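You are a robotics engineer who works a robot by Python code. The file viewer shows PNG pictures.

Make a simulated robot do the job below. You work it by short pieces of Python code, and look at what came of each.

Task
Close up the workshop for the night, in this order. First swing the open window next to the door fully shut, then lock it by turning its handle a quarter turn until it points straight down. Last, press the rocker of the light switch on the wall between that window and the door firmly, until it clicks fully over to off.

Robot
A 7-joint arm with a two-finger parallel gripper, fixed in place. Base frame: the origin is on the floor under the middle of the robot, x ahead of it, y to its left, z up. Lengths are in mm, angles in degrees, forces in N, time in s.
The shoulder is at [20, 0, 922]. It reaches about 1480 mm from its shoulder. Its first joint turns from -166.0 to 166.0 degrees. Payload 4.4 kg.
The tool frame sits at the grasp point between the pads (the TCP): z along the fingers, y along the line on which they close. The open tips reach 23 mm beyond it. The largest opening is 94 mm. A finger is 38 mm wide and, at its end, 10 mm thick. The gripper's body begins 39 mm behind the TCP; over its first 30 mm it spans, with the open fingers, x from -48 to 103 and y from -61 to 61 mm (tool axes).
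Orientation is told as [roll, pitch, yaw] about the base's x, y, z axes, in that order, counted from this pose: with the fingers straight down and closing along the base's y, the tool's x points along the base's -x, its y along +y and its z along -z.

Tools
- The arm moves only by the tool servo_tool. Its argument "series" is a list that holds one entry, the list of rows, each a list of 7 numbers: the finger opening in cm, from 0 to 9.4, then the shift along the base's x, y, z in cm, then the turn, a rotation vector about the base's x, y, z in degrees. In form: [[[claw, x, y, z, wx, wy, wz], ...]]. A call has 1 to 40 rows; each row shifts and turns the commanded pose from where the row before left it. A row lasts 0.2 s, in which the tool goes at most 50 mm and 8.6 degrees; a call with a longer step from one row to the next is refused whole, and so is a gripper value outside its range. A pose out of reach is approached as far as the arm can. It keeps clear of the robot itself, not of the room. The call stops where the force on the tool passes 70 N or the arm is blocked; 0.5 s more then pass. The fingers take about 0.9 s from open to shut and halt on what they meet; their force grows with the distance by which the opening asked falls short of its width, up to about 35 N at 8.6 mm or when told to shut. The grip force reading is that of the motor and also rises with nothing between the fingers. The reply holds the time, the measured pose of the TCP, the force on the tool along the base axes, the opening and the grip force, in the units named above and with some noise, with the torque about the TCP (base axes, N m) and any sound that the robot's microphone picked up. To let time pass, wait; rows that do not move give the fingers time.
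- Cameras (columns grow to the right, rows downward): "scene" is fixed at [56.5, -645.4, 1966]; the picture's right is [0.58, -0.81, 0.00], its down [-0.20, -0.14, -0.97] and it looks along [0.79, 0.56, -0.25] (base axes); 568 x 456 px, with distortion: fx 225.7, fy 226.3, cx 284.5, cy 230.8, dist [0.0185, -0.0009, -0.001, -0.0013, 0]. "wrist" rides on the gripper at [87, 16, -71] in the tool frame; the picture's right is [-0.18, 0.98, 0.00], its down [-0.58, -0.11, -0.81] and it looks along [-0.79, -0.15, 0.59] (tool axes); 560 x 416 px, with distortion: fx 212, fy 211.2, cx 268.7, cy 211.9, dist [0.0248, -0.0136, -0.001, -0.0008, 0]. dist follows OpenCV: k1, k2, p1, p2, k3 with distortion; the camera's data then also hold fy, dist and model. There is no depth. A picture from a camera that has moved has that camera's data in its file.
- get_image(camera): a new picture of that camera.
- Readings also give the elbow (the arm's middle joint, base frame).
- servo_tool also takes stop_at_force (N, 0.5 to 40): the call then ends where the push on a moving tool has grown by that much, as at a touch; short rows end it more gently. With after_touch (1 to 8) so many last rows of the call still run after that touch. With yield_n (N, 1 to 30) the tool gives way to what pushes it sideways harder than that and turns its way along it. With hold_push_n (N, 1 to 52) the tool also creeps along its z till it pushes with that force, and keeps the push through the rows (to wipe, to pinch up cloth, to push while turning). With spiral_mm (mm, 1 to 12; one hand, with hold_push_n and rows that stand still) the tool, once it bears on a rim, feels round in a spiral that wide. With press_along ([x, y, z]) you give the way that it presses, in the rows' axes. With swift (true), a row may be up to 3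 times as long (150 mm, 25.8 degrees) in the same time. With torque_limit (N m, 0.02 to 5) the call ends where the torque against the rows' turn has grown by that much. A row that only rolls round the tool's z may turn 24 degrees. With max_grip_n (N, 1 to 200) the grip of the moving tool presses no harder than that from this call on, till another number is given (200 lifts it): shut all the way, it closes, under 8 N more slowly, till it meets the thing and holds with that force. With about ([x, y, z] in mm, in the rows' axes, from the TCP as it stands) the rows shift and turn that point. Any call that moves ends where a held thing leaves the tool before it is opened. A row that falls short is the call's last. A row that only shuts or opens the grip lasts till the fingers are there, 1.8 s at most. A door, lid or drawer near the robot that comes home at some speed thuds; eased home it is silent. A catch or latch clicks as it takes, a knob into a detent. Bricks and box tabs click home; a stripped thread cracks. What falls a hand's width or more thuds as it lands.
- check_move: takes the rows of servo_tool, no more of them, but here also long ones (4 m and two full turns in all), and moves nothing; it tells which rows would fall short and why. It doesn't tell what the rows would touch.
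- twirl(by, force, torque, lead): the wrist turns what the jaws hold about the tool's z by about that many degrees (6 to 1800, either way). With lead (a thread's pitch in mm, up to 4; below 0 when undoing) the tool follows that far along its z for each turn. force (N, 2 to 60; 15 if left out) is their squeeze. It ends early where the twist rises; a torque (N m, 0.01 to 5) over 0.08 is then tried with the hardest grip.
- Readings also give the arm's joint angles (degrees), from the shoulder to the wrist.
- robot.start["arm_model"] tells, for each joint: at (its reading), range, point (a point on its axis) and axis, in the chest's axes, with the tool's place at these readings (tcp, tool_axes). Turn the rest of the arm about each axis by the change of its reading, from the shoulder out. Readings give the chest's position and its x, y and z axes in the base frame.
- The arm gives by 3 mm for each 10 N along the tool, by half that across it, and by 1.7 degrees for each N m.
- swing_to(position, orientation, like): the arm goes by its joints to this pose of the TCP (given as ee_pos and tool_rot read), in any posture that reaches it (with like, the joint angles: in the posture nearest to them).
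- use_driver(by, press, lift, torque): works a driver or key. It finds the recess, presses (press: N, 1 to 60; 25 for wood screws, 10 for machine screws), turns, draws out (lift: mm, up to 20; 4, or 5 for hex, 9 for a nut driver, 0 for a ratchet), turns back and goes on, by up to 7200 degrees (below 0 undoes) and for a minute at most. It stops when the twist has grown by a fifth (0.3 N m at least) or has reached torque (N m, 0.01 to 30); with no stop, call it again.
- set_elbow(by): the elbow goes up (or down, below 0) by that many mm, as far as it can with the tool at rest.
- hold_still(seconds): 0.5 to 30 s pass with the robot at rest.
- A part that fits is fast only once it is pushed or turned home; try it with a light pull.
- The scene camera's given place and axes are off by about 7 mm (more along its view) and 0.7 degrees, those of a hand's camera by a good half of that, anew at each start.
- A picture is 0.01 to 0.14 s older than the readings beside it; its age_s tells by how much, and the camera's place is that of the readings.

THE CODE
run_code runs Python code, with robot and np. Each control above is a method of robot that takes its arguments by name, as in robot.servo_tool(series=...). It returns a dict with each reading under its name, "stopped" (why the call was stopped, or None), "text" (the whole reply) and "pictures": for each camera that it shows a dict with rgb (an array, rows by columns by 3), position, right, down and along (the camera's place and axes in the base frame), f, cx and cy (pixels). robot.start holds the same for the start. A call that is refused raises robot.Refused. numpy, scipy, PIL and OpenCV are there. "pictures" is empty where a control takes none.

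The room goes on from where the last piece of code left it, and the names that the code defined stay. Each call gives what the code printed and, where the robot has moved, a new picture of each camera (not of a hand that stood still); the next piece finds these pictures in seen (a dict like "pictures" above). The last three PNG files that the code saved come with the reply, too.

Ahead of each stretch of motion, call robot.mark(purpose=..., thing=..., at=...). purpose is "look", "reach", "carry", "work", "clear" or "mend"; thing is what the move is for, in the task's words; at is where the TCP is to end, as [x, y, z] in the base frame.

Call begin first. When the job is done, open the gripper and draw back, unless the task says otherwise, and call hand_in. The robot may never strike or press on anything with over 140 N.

Request:
begin()

```text
The code runs in /workdir/runs/start0.
t: 0.0
ee_pos: [650.8, -3.3, 1636.7]
tool_rot: [0.0, -0.1, 0.0]
wrist_force: [-0.5, -0.9, 1.3]
ft_torque: [-0.01, 0.0, -0.01]
finger_gap: 94.1
grasp_force: 0.1
joint angles: [0.2, 4.8, -10.7, 80.5, 0.0, 105.4, -0.2]
elbow: [60.6, -2.1, 1601.2]
chest position: [0.3, -1.1, 922.2]
chest axes: [[1.0, 0.0, 0.0], [0.0, 1.0, 0.0], [0.0, 0.0, 1.0]]
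at 0 s; pictures: scene, wrist
```

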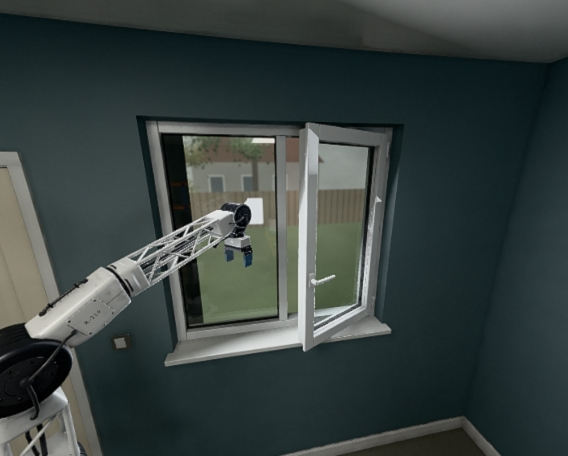

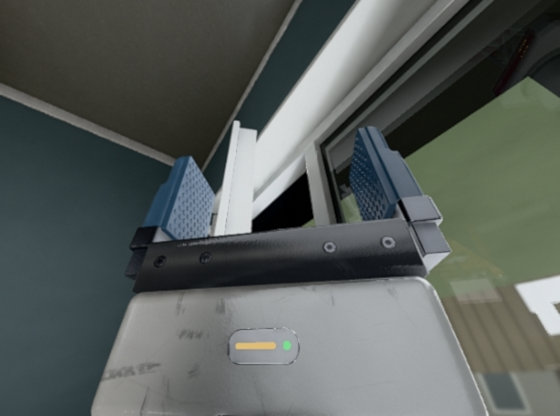

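```python
import cv2, json
from PIL import Image
s=robot.start
for k,v in s.items():
    if k!='pictures': print(k, v)
for c,p in s['pictures'].items():
    print(c,{k:v for k,v in p.items() if k!='rgb'})
def save(img,name,box=None,z=3,gamma=1.0):
    if box: img=img[box[1]:box[3],box[0]:box[2]]
    im=cv2.resize(img,None,fx=z,fy=z,interpolation=cv2.INTER_CUBIC)
    if gamma!=1: im=(255*(im/255.)**gamma).astype(np.uint8)
    Image.fromarray(im).save(name)
save(s['pictures']['scene']['rgb'],'a.png',z=3,gamma=0.7)
save(s['pictures']['wrist']['rgb'],'b.png',z=3,gamma=0.7)
```

```text
stopped None
text t: 0.0
ee_pos: [650.8, -3.3, 1636.7]
tool_rot: [0.0, -0.1, 0.0]
wrist_force: [-0.5, -0.9, 1.3]
ft_torque: [-0.01, 0.0, -0.01]
finger_gap: 94.1
grasp_force: 0.1
joint angles: [0.2, 4.8, -10.7, 80.5, 0.0, 105.4, -0.2]
elbow: [60.6, -2.1, 1601.2]
chest position: [0.3, -1.1, 922.2]
chest axes: [[1.0, 0.0, 0.0], [0.0, 1.0, 0.0], [0.0, 0.0, 1.0]]
t 0.0
ee_pos [650.8, -3.3, 1636.7]
tool_rot [0.0, -0.1, 0.0]
wrist_force [-0.5, -0.9, 1.3]
ft_torque [-0.01, 0.0, -0.01]
finger_gap 94.1
grasp_force 0.1
joint angles [0.2, 4.8, -10.7, 80.5, 0.0, 105.4, -0.2]
elbow [60.6, -2.1, 1601.2]
chest position [0.3, -1.1, 922.2]
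chest axes [[1.0, 0.0, 0.0], [0.0, 1.0, 0.0], [0.0, 0.0, 1.0]]
arm_model {'at': [0.24, 4.79, -10.7, 80.53, 0.0, 105.38, -0.24], 'range': [[-164.0, 164.0], [-84.0, 118.0], [-26.0, 95.0], [2.0, 147.0], [-164.0, 164.0], [-115.0, 115.0], [-172.0, 172.0]], 'point': [[20.0, 0.0, -221.9], [20.0, 0.0, 0.0], [48.2, -0.1, 336.8], [62.1, -0.2, 678.1], [241.6, -0.9, 778.2], [650.8, -2.7, 890.8], [650.7, -2.7, 820.8]], 'axis': [[0.0, 0.0, -1.0], [0.0042, 1.0, 0.0], [0.0042, 1.0, 0.0], [0.0042, 1.0, 0.0], [0.9642, -0.0041, 0.2652], [0.0042, 1.0, 0.0], [0.0, 0.0, -1.0]], 'slides': [False, False, False, False, False, False, False], 'tcp': [650.7, -2.7, 713.8], 'tool_axes': [[-1.0, 0.0001, 0.0], [0.0001, 1.0, 0.0], [0.0, 0.0, -1.0]]}
scene {'position': array([  56.5, -645.4, 1966. ]), 'right': array([ 0.5794, -0.815 ,  0.    ]), 'down': array([-0.2027, -0.1441, -0.9686]), 'along': array([ 0.7894,  0.5612, -0.2487]), 'f': 225.7, 'cx': 284.5, 'cy': 230.8, 'fy': 226.3, 'dist': array([ 0.0185, -0.0009, -0.001 , -0.0013,  0.    ]), 'model': 'radial', 'age_s': 0.037}
wrist {'position': array([ 563.5,   12.4, 1708. ]), 'right': array([1.846e-01, 9.828e-01, 2.000e-04]), 'down': array([ 0.5804, -0.1092,  0.807 ]), 'along': array([ 0.7932, -0.1488, -0.5906]), 'f': 212.0, 'cx': 268.7, 'cy': 211.9, 'fy': 211.2, 'dist': array([ 0.0248, -0.0136, -0.001 , -0.0008,  0.    ]), 'model': 'radial', 'age_s': 0.032}
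at 0 s; pictures: a.png, b.png
```

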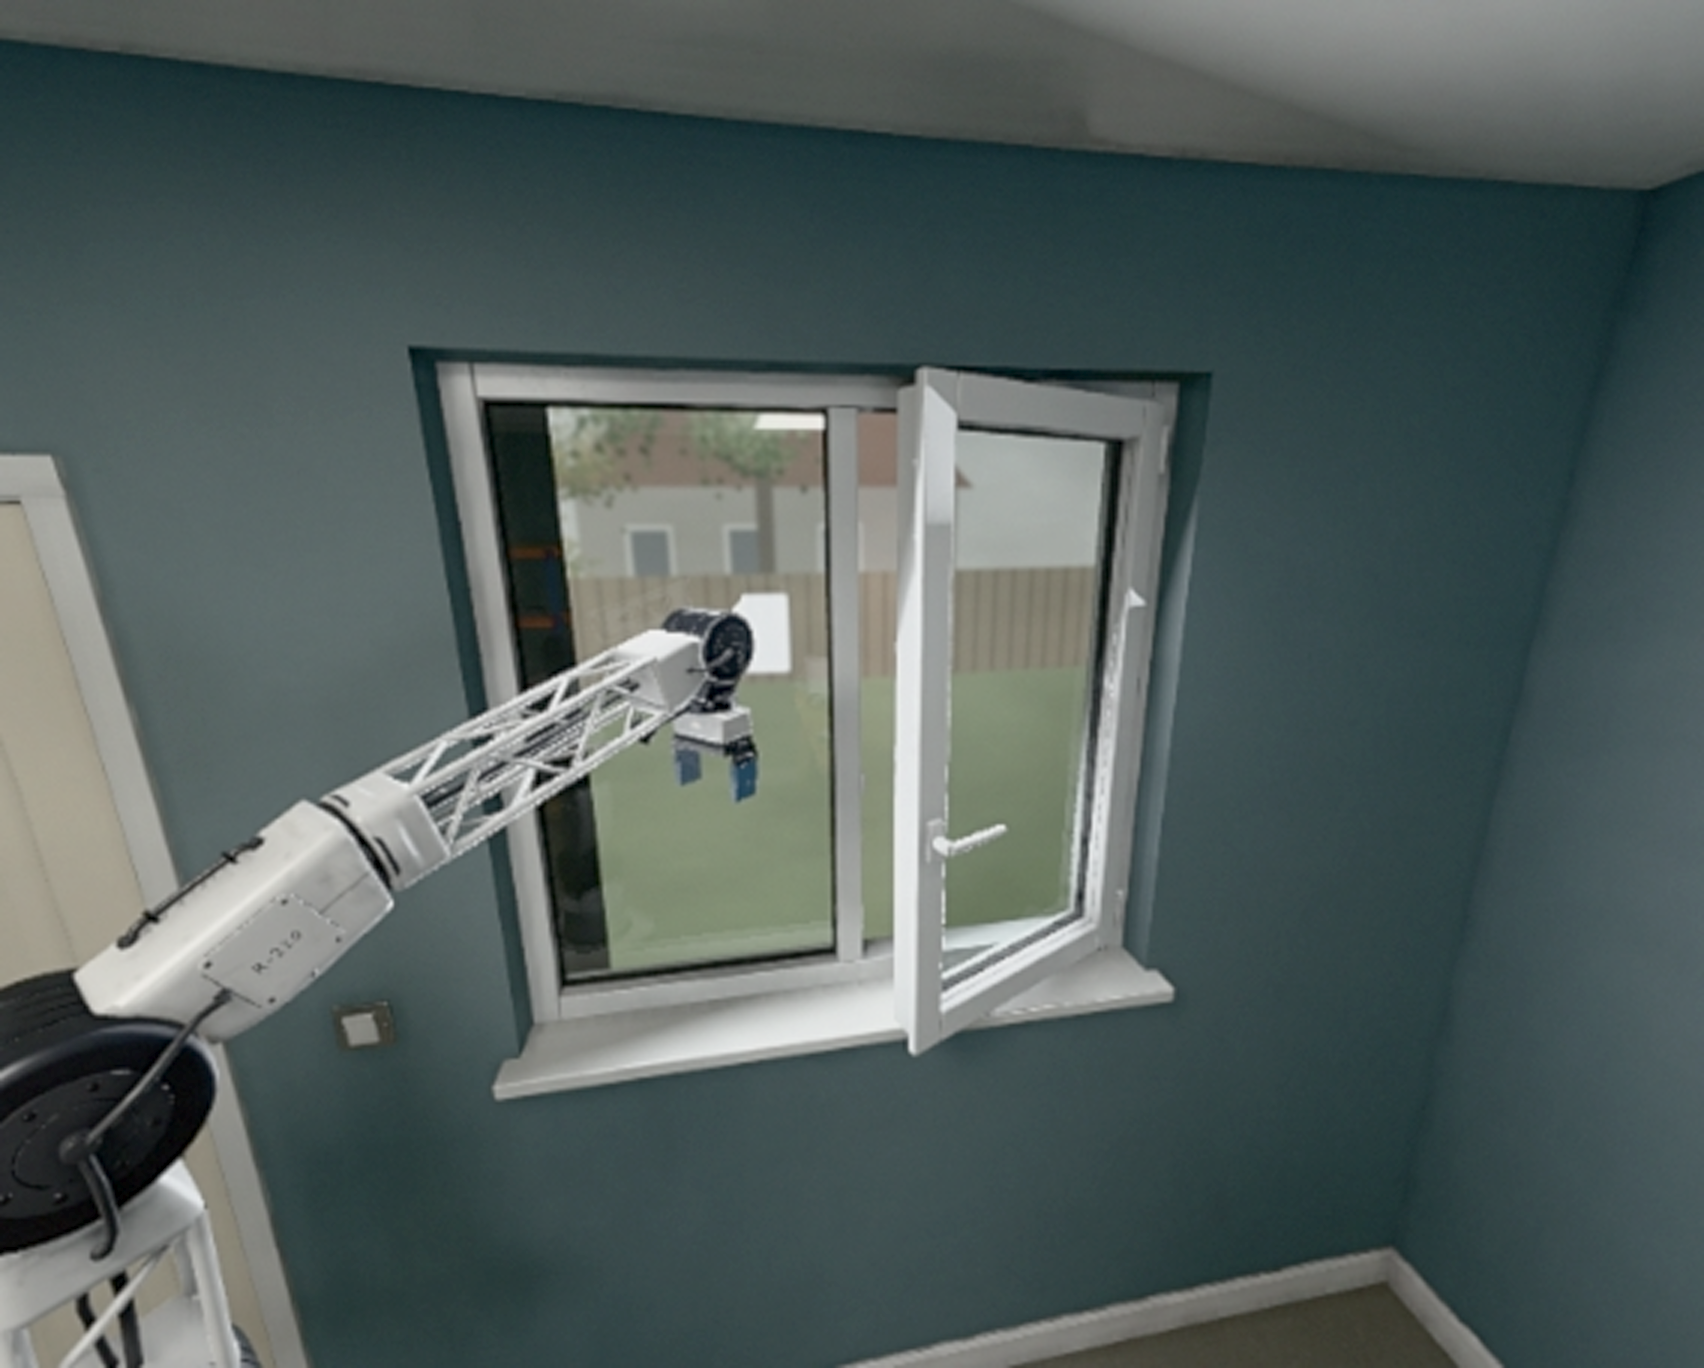

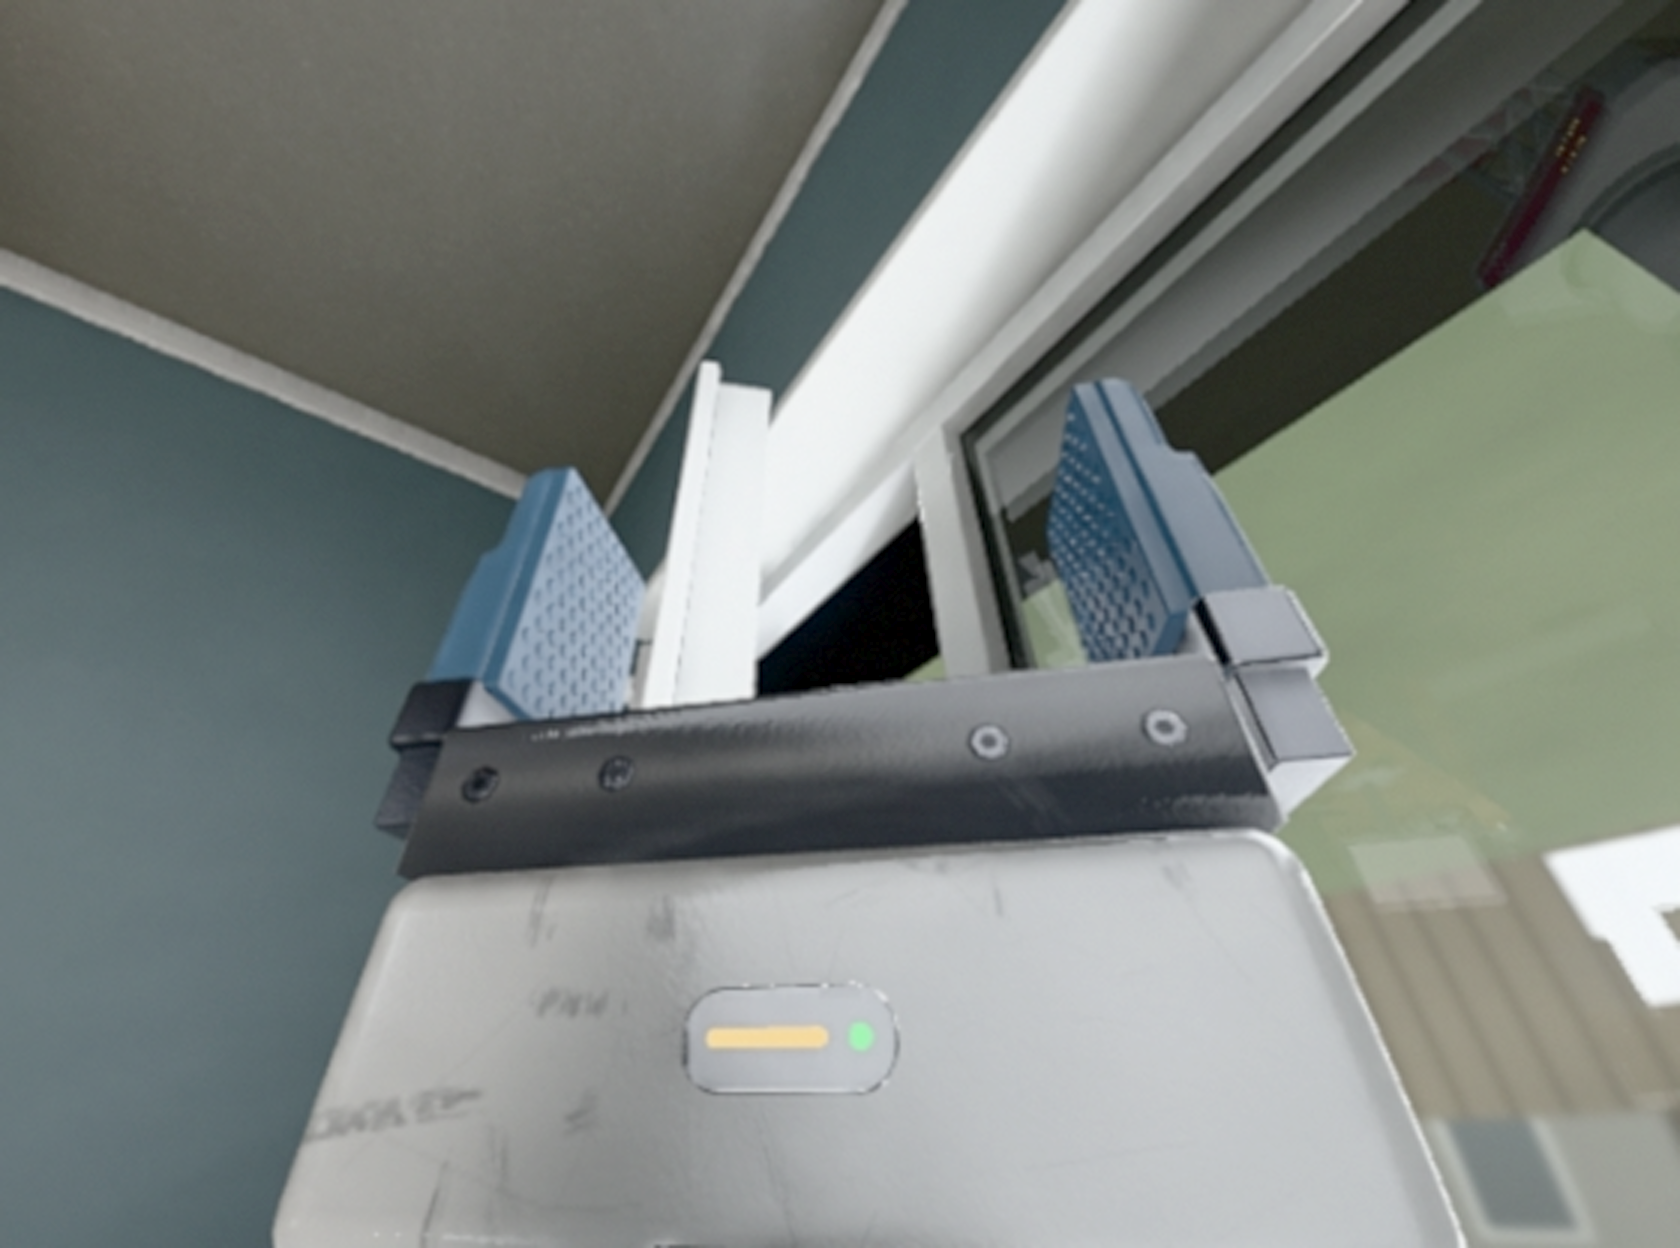

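```python
def grab(cam,n=8):
    ims=[]
    for i in range(n):
        r=robot.get_image(camera=cam); p=r['pictures'][cam]; ims.append(p['rgb'].astype(float))
    p=dict(p); p['rgb']=np.mean(ims,0).round().astype(np.uint8); return p
S0=grab('scene'); W0=grab('wrist')
def K(p): return np.array([[p['f'],0,p['cx']],[0,p['fy'],p['cy']],[0,0,1.]])
def Rm(p): return np.array([p['right'],p['down'],p['along']],float)
def ray(p,u,v):
    x=cv2.undistortPointsIter(np.array([[[u,v]]],float),K(p),np.array(p['dist'],float),None,None,(3,100,1e-9))[0,0]
    d=Rm(p).T@np.array([x[0],x[1],1.]); return d/np.linalg.norm(d)
def proj(p,X):
    X=np.atleast_2d(np.array(X,float)); c=(X-p['position'])@Rm(p).T
    return cv2.projectPoints(c,np.zeros(3),np.zeros(3),K(p),np.array(p['dist'],float))[0].reshape(-1,2)
def hit(p,u,v,n,d):
    r=ray(p,u,v); o=np.array(p['position'],float); n=np.array(n,float); return o+r*(d-o@n)/(r@n)
def tri(obs):
    A=np.zeros((3,3));b=np.zeros(3)
    for p,u,v in obs:
        r=ray(p,u,v);M=np.eye(3)-np.outer(r,r);A+=M;b+=M@p['position']
    X=np.linalg.solve(A,b)
    return X,[ (proj(p,X)[0]-[u,v]).round(1) for p,u,v in obs]
def zoom(p,name,box,z=10,gamma=0.7,step=10,pts=None):
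    img=p['rgb'][box[1]:box[3],box[0]:box[2]]
    im=cv2.resize(img,None,fx=z,fy=z,interpolation=cv2.INTER_CUBIC)
    im=(255*(im/255.)**gamma).astype(np.uint8).copy()
    for u in range((box[0]//step+1)*step,box[2],step):
        x=int((u-box[0]+.5)*z); cv2.line(im,(x,0),(x,10),(255,255,0),1); cv2.putText(im,str(u),(x-14,24),0,0.45,(255,255,0),1)
        for v in range((box[1]//step+1)*step,box[3],step):
            cv2.circle(im,(x,int((v-box[1]+.5)*z)),1,(255,0,0),-1)
    for v in range((box[1]//step+1)*step,box[3],step):
        y=int((v-box[1]+.5)*z); cv2.line(im,(0,y),(10,y),(255,255,0),1); cv2.putText(im,str(v),(12,y+4),0,0.45,(255,255,0),1)
    if pts is not None:
        for u,v in proj(p,pts): cv2.circle(im,(int((u-box[0]+.5)*z),int((v-box[1]+.5)*z)),3,(0,255,0),1)
    Image.fromarray(im).save(name)
zoom(S0,'a.png',(290,255,400,360),10,1.0)
zoom(S0,'b.png',(100,320,190,380),12)
zoom(S0,'c.png',(290,110,420,170),10)
print(robot.get_image(camera='scene')['text'])
```

```text
taken
at 0 s; pictures: a.png, b.png, c.png
```

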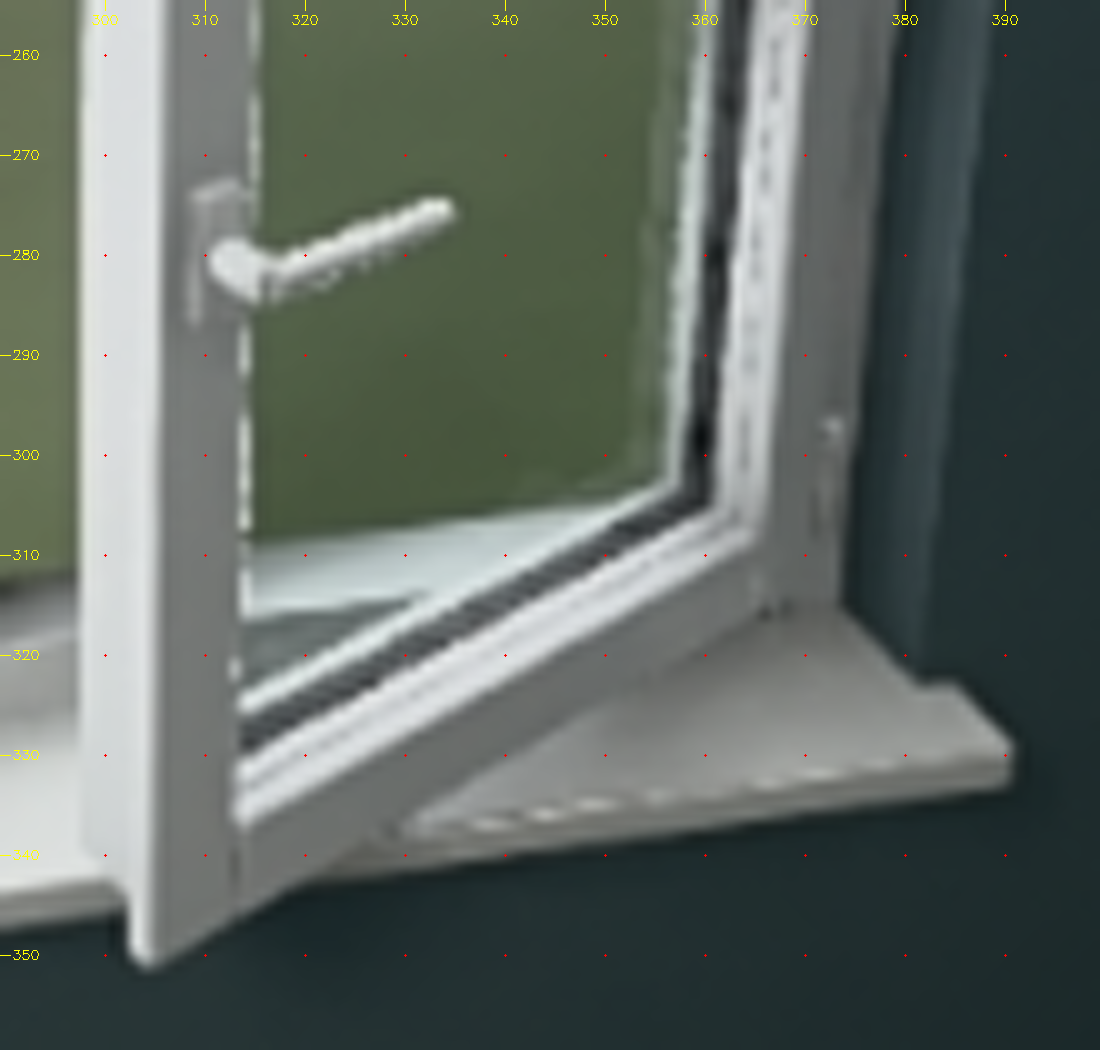

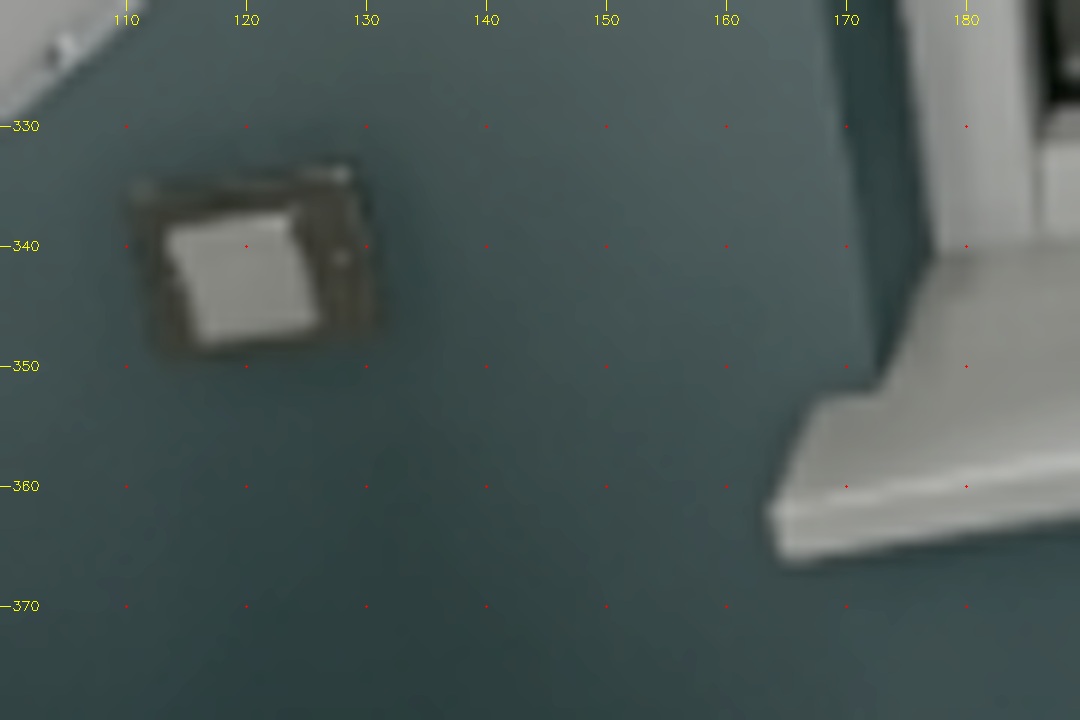

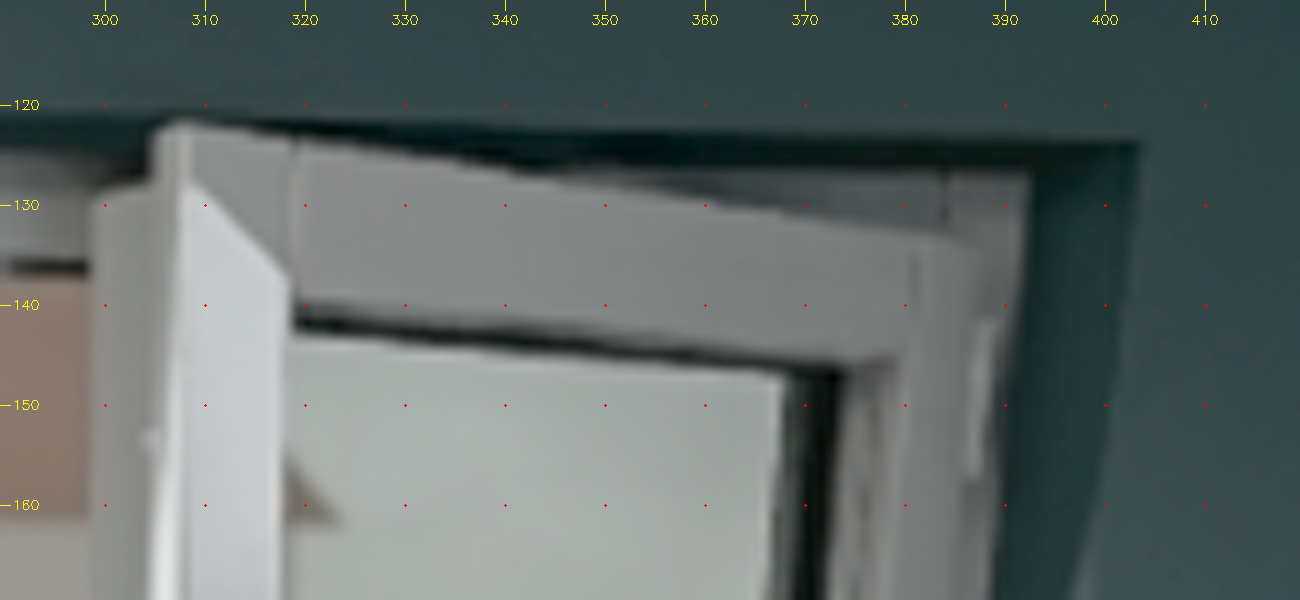

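```python
np.set_printoptions(precision=2,suppress=True)
f3=lambda u,v:((u+.5)/3-.5,(v+.5)/3-.5)
Z=[0,0,1]
print('floor scene',[hit(S0,*f3(*q),Z,0) for q in [(1388,1282),(1050,1366),(1462,1366)]])
print('floor wrist',[hit(W0,*f3(*q),Z,0) for q in [(885,0),(606,505),(0,250),(530,478)]])
def hdir(p,a,b):
    n=np.cross(ray(p,*a),ray(p,*b)); d=np.cross(n,Z); d/=np.linalg.norm(d); return np.degrees(np.arctan2(d[1],d[0]))%180
print('ceil',hdir(S0,f3(0,40),f3(1650,190)))
print('reveal top',hdir(S0,f3(408,346),(403.5,123.7)))
print('sill',hdir(S0,(164.5,366.3),(390.7,333)))
print('sill w',hdir(W0,f3(1065,0),f3(772,415)))
print('sash bottom',hdir(S0,(304.6,351.3),(366,316.3)),'top',hdir(S0,(308.5,121.7),(384,133)))
print('sash corner',tri([(S0,304.6,351.3),(W0,*f3(701,362))]))
zoom(W0,'a.png',(200,105,340,240),8,1.3)
zoom(S0,'b.png',(255,295,320,360),14,1.0)
```

```text
floor scene [array([2007.34, -998.7 ,    0.  ]), array([1302.17, -336.57,   -0.  ]), array([ 1881.51, -1131.92,     0.  ])]
floor wrist [array([858.93, 109.48,   0.  ]), array([1950.09, -969.59,    0.  ]), array([  887.93, -2085.25,    -0.  ]), array([ 1791.74, -1168.02,     0.  ])]
ceil 134.40883373793855
reveal top 133.0809423753952
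sill 136.28765338189893
sill w 135.82436558519728
sash bottom 160.35376426824834 top 158.6840947468415
sash corner (array([ 908.54, -165.71, 1078.51]), [array([-0.2,  0.2]), array([-0. ,  0.4])])
at 0 s; pictures: a.png, b.png
```

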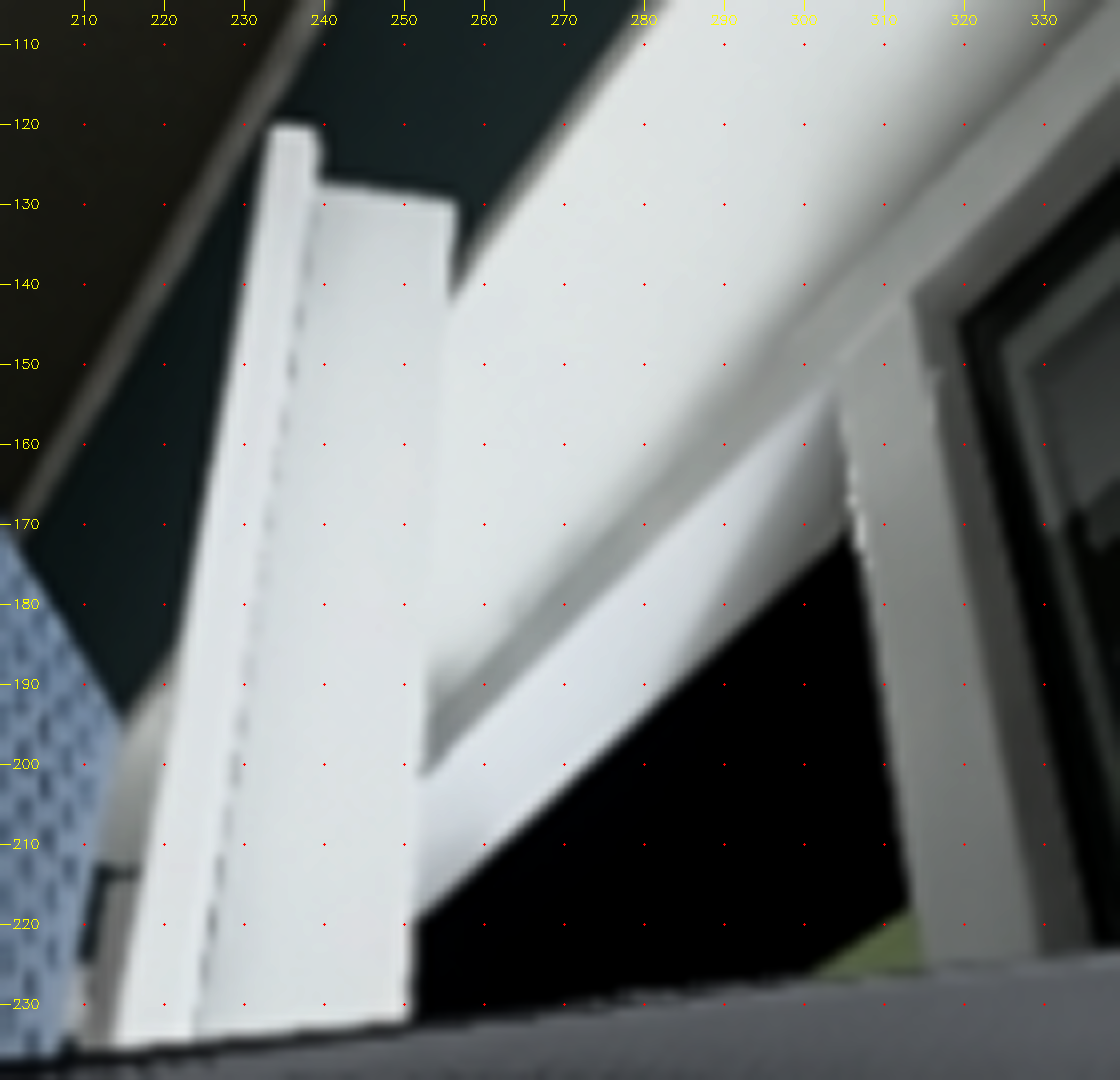

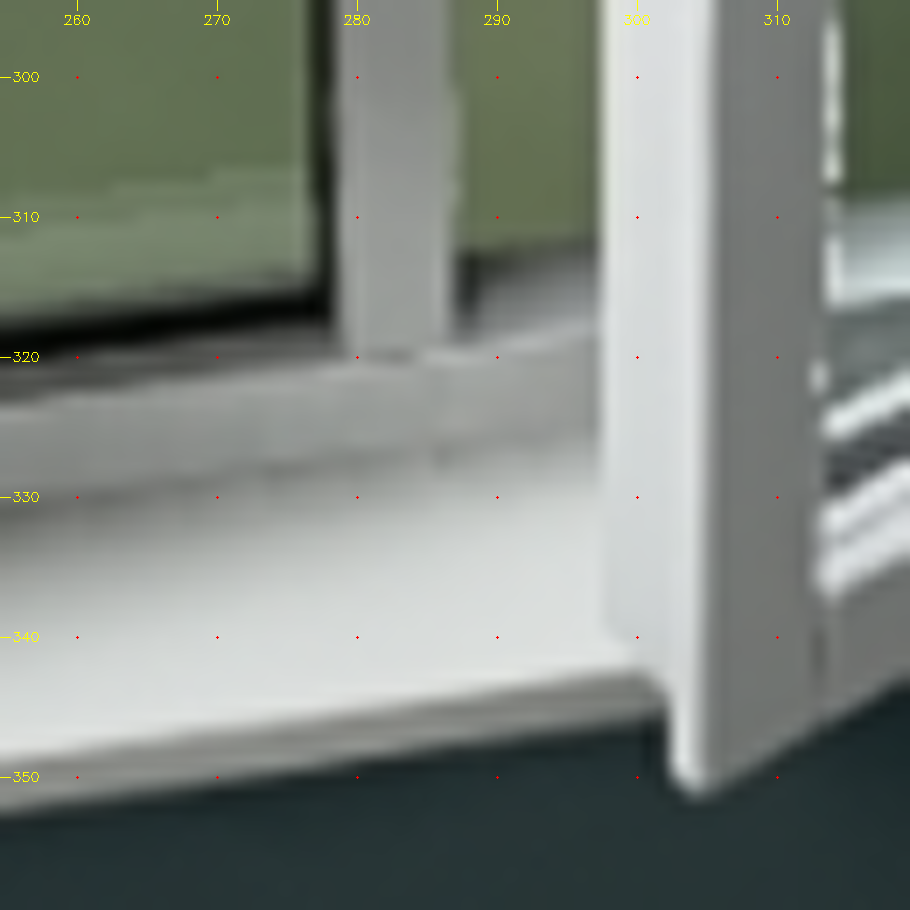

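```python
from scipy.ndimage import map_coordinates, gaussian_filter1d
from scipy.spatial.transform import Rotation as Rot
from scipy.optimize import least_squares
def edge(p,a,b,w=2.5,n=30,sign=0):
    g=p['rgb'].astype(float).mean(2); a=np.array(a,float);b=np.array(b,float)
    d=(b-a)/np.linalg.norm(b-a); nn=np.array([-d[1],d[0]]); out=[]
    ss=np.arange(-w-1,w+1.01,0.1)
    for t in np.linspace(0.04,0.96,n):
        q=a+(b-a)*t; P=q+ss[:,None]*nn
        v=map_coordinates(g,[P[:,1],P[:,0]],order=3,mode='nearest'); dv=gaussian_filter1d(v,4,order=1)
        dv=np.abs(dv) if sign==0 else dv*sign
        dv[:10]=0;dv[-10:]=0
        out.append(P[np.argmax(dv)])
    return np.array(out)
LS=[('t',edge(S0,f3(10,41),f3(1600,186))),('t',edge(S0,f3(415,347),f3(880,363),1.5)),('t',edge(S0,(167,366),(300,345),1.5)),('t',edge(S0,(330,341),(390,333),1.5)),
('t',edge(S0,f3(860,1362),f3(1385,1250))),('z',edge(S0,f3(438,370),f3(483,690),2)),('z',edge(S0,(392.5,128),(374,312),2)),('z',edge(S0,(298.5,140),(297.5,310),2)),
('z',edge(S0,f3(54,460),f3(176,870),2)),('z',edge(S0,f3(226,1060),f3(308,1360),2)),('z',edge(S0,f3(827,420),(278,315),2)),('n',edge(S0,f3(1398,1252),f3(1500,1360),2))]
def lres(p,L,rv,yaw):
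    R=Rot.from_rotvec(rv).as_matrix(); out=[]
    D={'t':np.array([np.sin(yaw),-np.cos(yaw),0]),'n':np.array([np.cos(yaw),np.sin(yaw),0]),'z':np.array([0,0,1.])}
    for k,r in L:
        r=r@R.T; d=D[k]; q=r-np.outer(r@d,d); m=np.linalg.svd(q)[2][0]; nn=np.cross(m,d); nn*=np.sign(m@q[0]); out.append(r@nn*p['f'])
    return out
LSr=[(k,np.array([ray(S0,*q) for q in e])) for k,e in LS]
o=least_squares(lambda x:np.concatenate(lres(S0,LSr,[x[0],x[1],0],x[2])),[0,0,np.pi/4],loss='soft_l1',f_scale=0.3)
print(np.degrees(o.x),[r.std().round(2) for r in lres(S0,LSr,[o.x[0],o.x[1],0],o.x[2])])
oS=o.x
LW=[('t',edge(W0,f3(885,3),f3(715,320),2)),('t',edge(W0,f3(1060,5),f3(775,405),2)),('n',edge(W0,f3(3,250),f3(520,474),2)),('n',edge(W0,f3(3,287),f3(510,497),2)),('z',edge(W0,(233,122),(222,183),2)),('z',edge(W0,(306,173),(313,217),2)),('t',edge(W0,(253,218),(304,172),2)),('t',edge(W0,f3(965,430),f3(1405,3),2))]
LWr=[(k,np.array([ray(W0,*q) for q in e])) for k,e in LW]
o=least_squares(lambda x:np.concatenate(lres(W0,LWr,[x[0],x[1],0],x[2])),[0,0,np.pi/4],loss='soft_l1',f_scale=0.3)
print(np.degrees(o.x),[r.std().round(2) for r in lres(W0,LWr,[o.x[0],o.x[1],0],o.x[2])])
oW=o.x
print(tri([(S0,286.4,319.3),(W0,304,151.5)]),tri([(S0,279,320.2),(W0,313.5,141.3)]))
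T0=np.array([650.8,-3,1636.3])
zoom(S0,'a.png',(210,195,270,275),12,0.8,pts=[T0+[sx*19,sy*47,-23] for sx in(-1,1) for sy in (-1,1)])
zoom(W0,'b.png',(120,110,460,300),4,0.8,step=20,pts=[T0+[sx*19,sy*47,-23] for sx in(-1,1) for sy in (-1,1)])
```

```text
[ 0.5   0.27 45.64] [np.float64(0.68), np.float64(0.06), np.float64(0.07), np.float64(0.08), np.float64(0.15), np.float64(0.08), np.float64(0.37), np.float64(0.41), np.float64(0.04), np.float64(0.04), np.float64(0.77), np.float64(0.13)]
[-0.21 -0.19 45.28] [np.float64(0.92), np.float64(0.28), np.float64(0.08), np.float64(0.11), np.float64(0.07), np.float64(0.09), np.float64(0.07), np.float64(0.05)]
(array([1053.5 ,   47.07, 1094.47]), [array([ 0.2, -0.2]), array([ 0.1, -0.5])]) (array([1020.43,   80.32, 1092.62]), [array([ 0.1, -0.1]), array([ 0.1, -0.2])])
at 0 s; pictures: a.png, b.png
```

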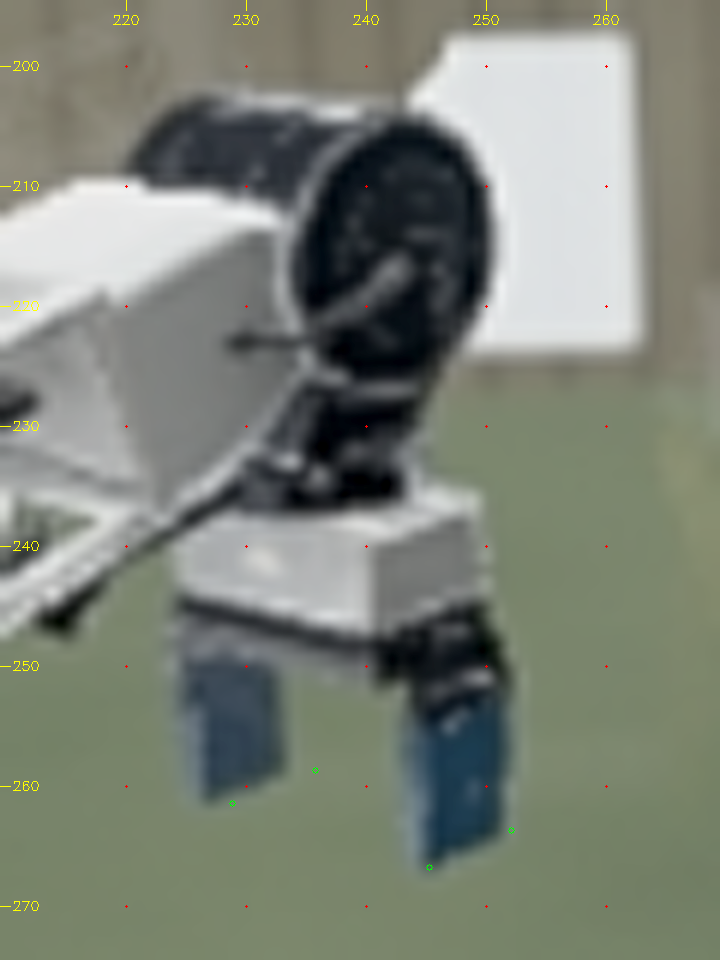

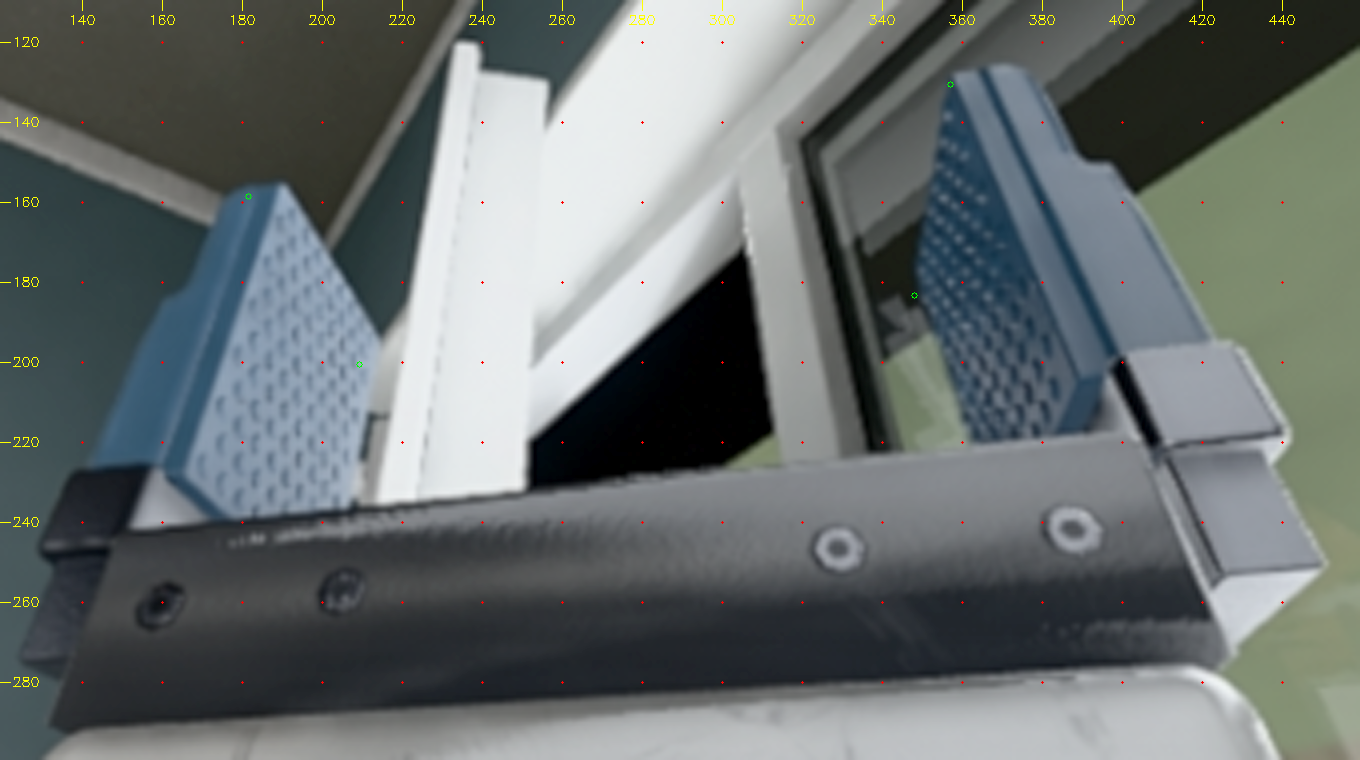

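```python
def corr(p,rv,dp=(0,0,0)):
    R=Rot.from_rotvec(rv).as_matrix(); q=dict(p)
    for k in('right','down','along'): q[k]=R@np.array(p[k])
    q['position']=np.array(p['position'])+dp; return q
YAW=np.radians(45.25)
rvS=[oS[0],oS[1],YAW-oS[2]]; rvW=[oW[0],oW[1],YAW-oW[2]]
S=corr(S0,rvS); W=corr(W0,rvW)
tips=[T0+[sx*19,sy*47,-23] for sx in(-1,1) for sy in (-1,1)]
print(proj(S,tips),proj(W,tips))
obsW=np.array([(190,155),(356.5,127.5),(215,195.5),(348.5,178)])
o=least_squares(lambda x:(proj(corr(W0,rvW,x[:3]),[T0+[sx*19,sy*x[3],-23] for sx in(-1,1) for sy in (-1,1)])-obsW).ravel(),[0,0,0,47]);print(o.x,o.fun)
N=np.array([np.cos(YAW),np.sin(YAW),0]); T=np.array([np.sin(YAW),-np.cos(YAW),0]); Z=np.array([0,0,1.])
B=np.array([T,N,Z]) # wall coords (t,n,z)
w=lambda X:B@np.array(X); b=lambda t,n,z:B.T@np.array([t,n,z],float)
C,e=tri([(S,304.8,351.3),(W,233.2,120)]);print('sash corner',w(C),e)
M1,e=tri([(S,286.4,319.3),(W,304,151.5)]);print('mull',w(M1),e)
M2,e=tri([(S,279,320.2),(W,313.5,141.3)]);print('mull',w(M2),e)
print('floor',[w(hit(S,*f3(*q),Z,0)) for q in [(1388,1282),(1050,1366)]],[w(hit(W,*f3(*q),Z,0)) for q in [(885,0),(606,505)]])
nf=w(M1)[1]
print('sill at frame',w(hit(S,177.5,341,N,nf)),w(hit(S,373.5,315,N,nf)))
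zs=w(hit(S,177.5,341,N,nf))[2]
print('sill',[w(hit(S,*q,Z,zs)) for q in [(172.7,352),(167.5,352.6),(163.7,362),(381.5,323),(385,323),(391,329.5)]])
print('hinge',[w(hit(S,*q,N,nf-15)) for q in [(373,297),(388.3,141.5),(386.8,157)]])
print('sash bottom',w(hit(S,366,316.3,Z,C[2])))
print('dirs',hdir(S,(304.8,351.3),(366,316.3)),hdir(S,(308.5,121.7),(384,133)))
print('tcp',w(T0),'cam',w(S['position']))
```

```text
[[244.75 267.52]
 [228.2  262.38]
 [251.52 264.31]
 [235.14 259.5 ]] [[182.14 157.49]
 [357.85 129.83]
 [209.88 199.73]
 [348.78 182.74]]
[-4.41 -1.23  7.88 47.63] [ 0.03 -0.54  0.21  0.45 -0.18 -0.37 -0.13  0.38]
sash corner [ 761.28  519.85 1082.26] [array([ 0.1, -0.1]), array([ 0. , -0.2])]
mull [ 714.85  771.71 1099.84] [array([ 0.3, -0.4]), array([ 0.2, -0.9])]
mull [ 667.98  771.6  1098.8 ] [array([ 0.2, -0.2]), array([ 0.2, -0.5])]
floor [array([2107.39,  691.5 ,    0.  ]), array([1149.38,  676.93,    0.  ])] [array([541.48, 682.12,   0.  ]), array([2084.12,  684.5 ,    0.  ])]
sill at frame [  82.91  771.71 1045.97] [1299.    771.71 1050.38]
sill [array([  80.37,  689.84, 1045.97]), array([  54.49,  690.93, 1045.97]), array([  55.39,  628.47, 1045.97]), array([1306.53,  693.12, 1045.97]), array([1327.99,  689.11, 1045.97]), array([1326.85,  627.79, 1045.97])]
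hinge [array([1273.14,  756.71, 1194.25]), array([1272.83,  756.71, 2120.85]), array([1273.35,  756.71, 2042.49])]
sash bottom [1217.25  726.76 1082.26]
dirs 159.67855316620884 159.9774857706128
tcp [ 464.3   456.04 1636.3 ] cam [ 494.5  -418.58 1966.  ]
at 0 s; pictures: none, as the robot has not moved
```

```python
for dpW in ([0,0,0],[-4.4,-1.2,7.9]):
    W=corr(W0,rvW,dpW)
    C,e=tri([(S,304.8,351.3),(W,233.2,120)]);print('sash corner',w(C),e)
    M1,e=tri([(S,286.4,319.3),(W,304,151.5)]);print('mull',w(M1),e)
    a=np.radians(159.8); U=-np.array([np.cos(a),np.sin(a),0]); V=np.cross(Z,U) # U toward hinge, V into sash
    sc=lambda X:np.array([(X-C)@U,(X-C)@V,X[2]])
    print('stile',sc(hit(S,313.2,340,V,C@V)),sc(hit(S,319,130,V,C@V)),sc(hit(S,308.5,122,V,C@V)),sc(hit(S,381,140,V,C@V)))
    print('hinge',sc(hit(S,373,297,V,C@V)),w(hit(S,373,297,V,C@V)))
    print('rosette',[sc(hit(S,*q,V,C@V-10)) for q in [(309.7,274.5),(314,273.3),(309.5,287.5)]])
    for d in (35,45,55,65): print(d,[sc(hit(S,*q,V,C@V-d)) for q in [(316,282.7),(334,276.2)]])
print('switch',[w(hit(S,*q,N,692-12)) for q in [(113.3,338.7),(123.6,337.5),(126,346.5),(116,348.3)]])
print('plate',[w(hit(S,*q,N,692-8)) for q in [(110,336),(128,334.3),(131,348),(113,350)]])
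zoom(S0,'a.png',(298,264,344,296),26,1.0,step=5)
zoom(S0,'b.png',(104,326,140,356),26,0.7,step=5)
```

```text
sash corner [ 761.28  519.85 1082.26] [array([ 0.1, -0.1]), array([ 0. , -0.2])]
mull [ 714.85  771.71 1099.84] [array([ 0.3, -0.4]), array([ 0.2, -0.9])]
stile [  55.63    0.   1122.13] [  57.93   -0.   2133.77] [   0.88    0.   2157.67] [ 492.48    0.   2123.49]
hinge [ 559.54    0.   1197.12] [1270.24  752.33 1197.12]
rosette [array([  14.04,  -10.  , 1506.67]), array([  40.87,  -10.  , 1505.38]), array([  14.35,  -10.  , 1439.89])]
35 [array([  31.87,  -35.  , 1469.9 ]), array([ 151.7 ,  -35.  , 1468.97])]
45 [array([  22.48,  -45.  , 1476.91]), array([ 140.62,  -45.  , 1476.  ])]
55 [array([  13.09,  -55.  , 1483.92]), array([ 129.54,  -55.  , 1483.02])]
65 [array([   3.71,  -65.  , 1490.93]), array([ 118.46,  -65.  , 1490.04])]
sash corner [ 760.78  516.43 1085.96] [array([ 0.2, -0.2]), array([ 0.1, -0.4])]
mull [ 715.42  771.47 1100.7 ] [array([ 0.4, -0.5]), array([ 0.3, -1.1])]
stile [  54.83    0.   1125.42] [  57.12   -0.   2133.12] [   0.29    0.   2156.92] [ 489.97   -0.   2122.88]
hinge [ 556.77    0.   1200.12] [1267.21  747.76 1200.12]
rosette [array([  13.37,  -10.  , 1508.48]), array([  40.09,  -10.  , 1507.2 ]), array([  13.68,  -10.  , 1441.96])]
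35 [array([  31.03,  -35.  , 1471.93]), array([ 150.37,  -35.  , 1471.01])]
45 [array([  21.64,  -45.  , 1478.94]), array([ 139.29,  -45.  , 1478.03])]
55 [array([  12.25,  -55.  , 1485.95]), array([ 128.21,  -55.  , 1485.05])]
65 [array([   2.87,  -65.  , 1492.96]), array([ 117.13,  -65.  , 1492.07])]
switch [array([-172.04,  680.  , 1179.48]), array([-127.11,  680.  , 1178.74]), array([-124.77,  680.  , 1125.62]), array([-169.53,  680.  , 1123.13])]
plate [array([-185.84,  684.  , 1194.07]), array([-107.51,  684.  , 1190.79]), array([-106.41,  684.  , 1109.88]), array([-186.39,  684.  , 1112.67])]
at 0 s; pictures: a.png, b.png
```

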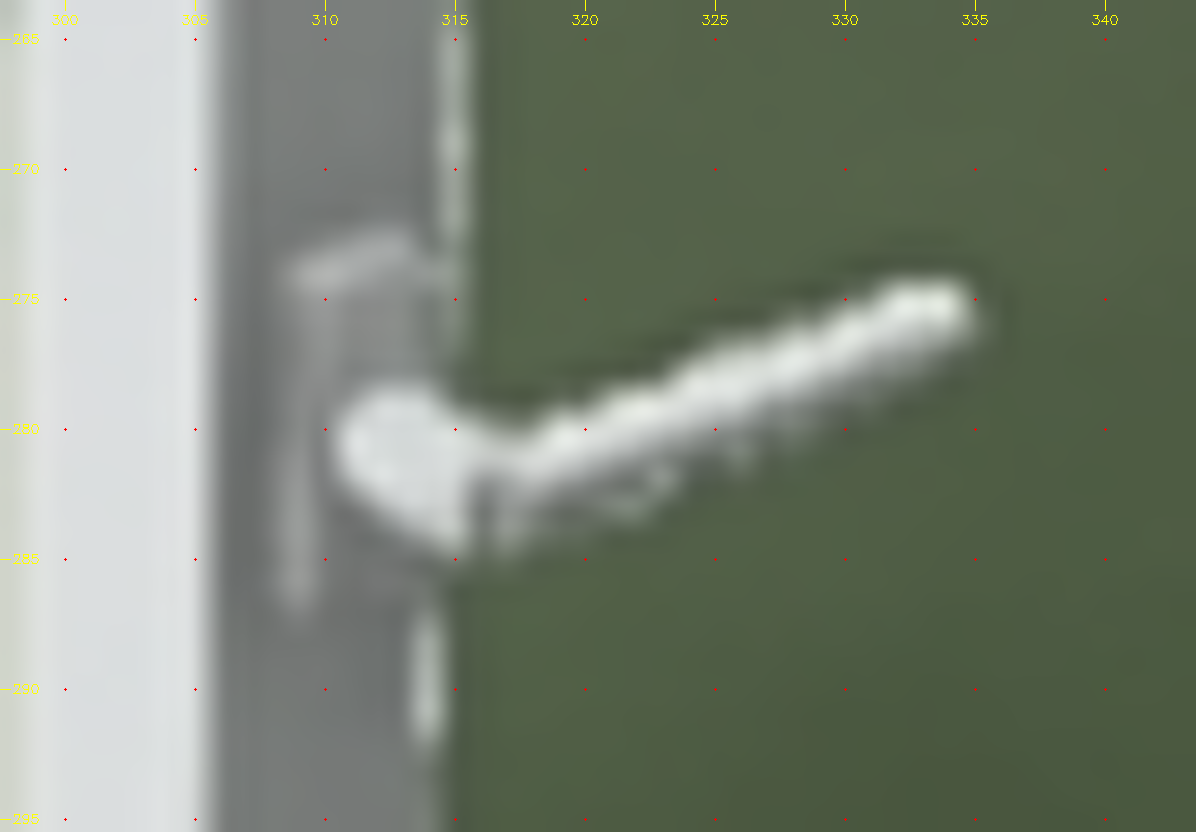

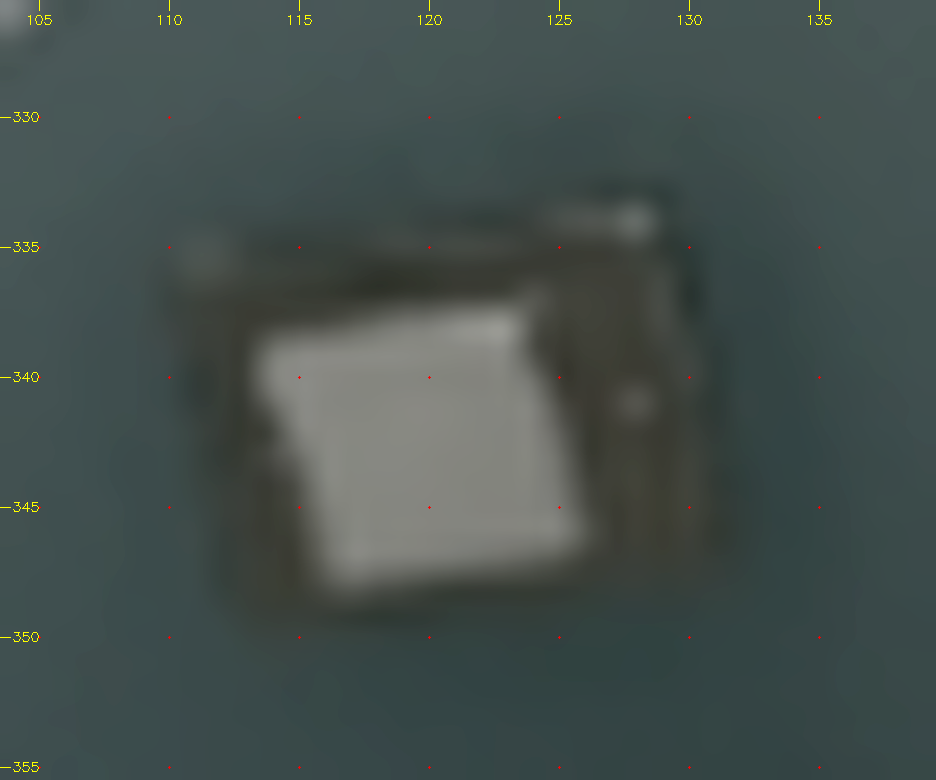

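```python
R0=np.diag([-1.,1,-1])
def pose(r): return np.array(r['ee_pos'],float), Rot.from_euler('xyz',r['tool_rot'],degrees=True).as_matrix()@R0
def mkrows(P,R,path):
    rows=[]
    for g,p,r in path:
        rows.append([float(g)]+[float(x) for x in (p-P)/10]+[float(x) for x in Rot.from_matrix(r@R.T).as_rotvec(degrees=True)]); P,R=p,r
    return rows
def slerp(Ra,Rb,s): return Rot.from_rotvec(Rot.from_matrix(Rb@Ra.T).as_rotvec()*s).as_matrix()@Ra
def bez(Ps,s):
    Ps=[np.array(p,float) for p in Ps]
    while len(Ps)>1: Ps=[a*(1-s)+b_*s for a,b_ in zip(Ps,Ps[1:])]
    return Ps[0]
def ease(n,ramp=0.25):
    t=(np.arange(n)+.5)/n; v=np.minimum(1,np.minimum(t,1-t)/ramp); v=np.sin(v*np.pi/2); return np.cumsum(v)/v.sum()
def stat(rows):
    a=np.array(rows); return len(a),np.linalg.norm(a[:,1:4],axis=1).max()*10,np.linalg.norm(a[:,4:],axis=1).max()
C=b(761,518,1084)
sb=lambda u,v,z:np.array([*(C+U*u+V*v)[:2],z])
Rg=np.array([-U,np.cross(V,-U),V]).T; print(Rg)
Pc,Rc=T0.copy(),R0.copy()
print(sc(Pc))
ctrl=[Pc,sb(-270,-110,1590),sb(-60,-200,1485),sb(70,-135,1474)]
path=[(9.4-2.4*s_,bez(ctrl,s_),slerp(Rc,Rg,s_)) for s_ in ease(17)]
rows=mkrows(Pc,Rc,path); print(stat(rows))
for g,p,r in path: print(sc(p),sc(p-177*r[:,2]))
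print(robot.check_move(series=[rows])['text'])
H=b(1270,752,1474)
def about(P,R,c,ax,deg):
    Q=Rot.from_rotvec(np.array(ax)*np.radians(deg)).as_matrix(); return c+Q@(P-c),Q@R
G=sb(93,-42,1474); Gc,Rcl=about(G,Rg,H,Z,-24.5); Sp,_=about(sb(28,-42,1474),Rg,H,Z,-24.5); Gt,Rt=about(Gc,Rcl,Sp,N,90)
print(w(Gc),w(Gt))
print(robot.check_move(series=[mkrows(Pc,Rc,path+[(7,G,Rg),(7,Gc,Rcl),(7,Gt,Rt)])])['text'])
```

```text
[[-0.94  0.    0.35]
 [ 0.35  0.    0.94]
 [ 0.    1.   -0.  ]]
[-295.62   66.92 1636.3 ]
(17, np.float64(38.08472500919309), np.float64(6.582639867224436))
[-294.51   59.97 1634.44] [-293.87   56.34 1811.4 ]
[-290.3    40.56 1628.79] [-287.91   26.56 1805.22]
[-281.16   12.63 1619.4 ] [-276.34  -17.04 1793.83]
[-266.11  -18.56 1607.01] [-258.73  -66.83 1777.14]
[-246.29  -47.99 1593.17] [-236.75 -115.03 1756.7 ]
[-222.82  -74.22 1578.69] [-211.62 -159.22 1733.54]
[-196.26  -97.08 1563.91] [-183.95 -199.   1708.1 ]
[-167.22 -116.44 1549.16] [-154.35 -233.99 1680.87]
[-136.28 -132.14 1534.8 ] [-123.41 -263.85 1652.35]
[-104.01 -144.03 1521.14] [ -91.71 -288.22 1623.06]
[ -71.02 -151.96 1508.54] [ -59.82 -306.81 1593.55]
[ -37.87 -155.78 1497.33] [ -28.33 -319.31 1564.38]
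[  -5.17 -155.33 1487.85] [   2.21 -325.46 1536.12]
[  25.33 -150.74 1480.68] [  30.16 -325.17 1510.35]
[  49.54 -143.74 1476.39] [  51.94 -320.17 1490.4 ]
[  64.82 -137.49 1474.48] [  65.46 -314.45 1478.11]
[  70. -135. 1474.] [  70. -312. 1474.]
every row is in reach
[ 802.83  708.23 1474.  ] [ 737.83  708.23 1409.  ]
every row is in reach
at 0 s; pictures: scene, wrist
```

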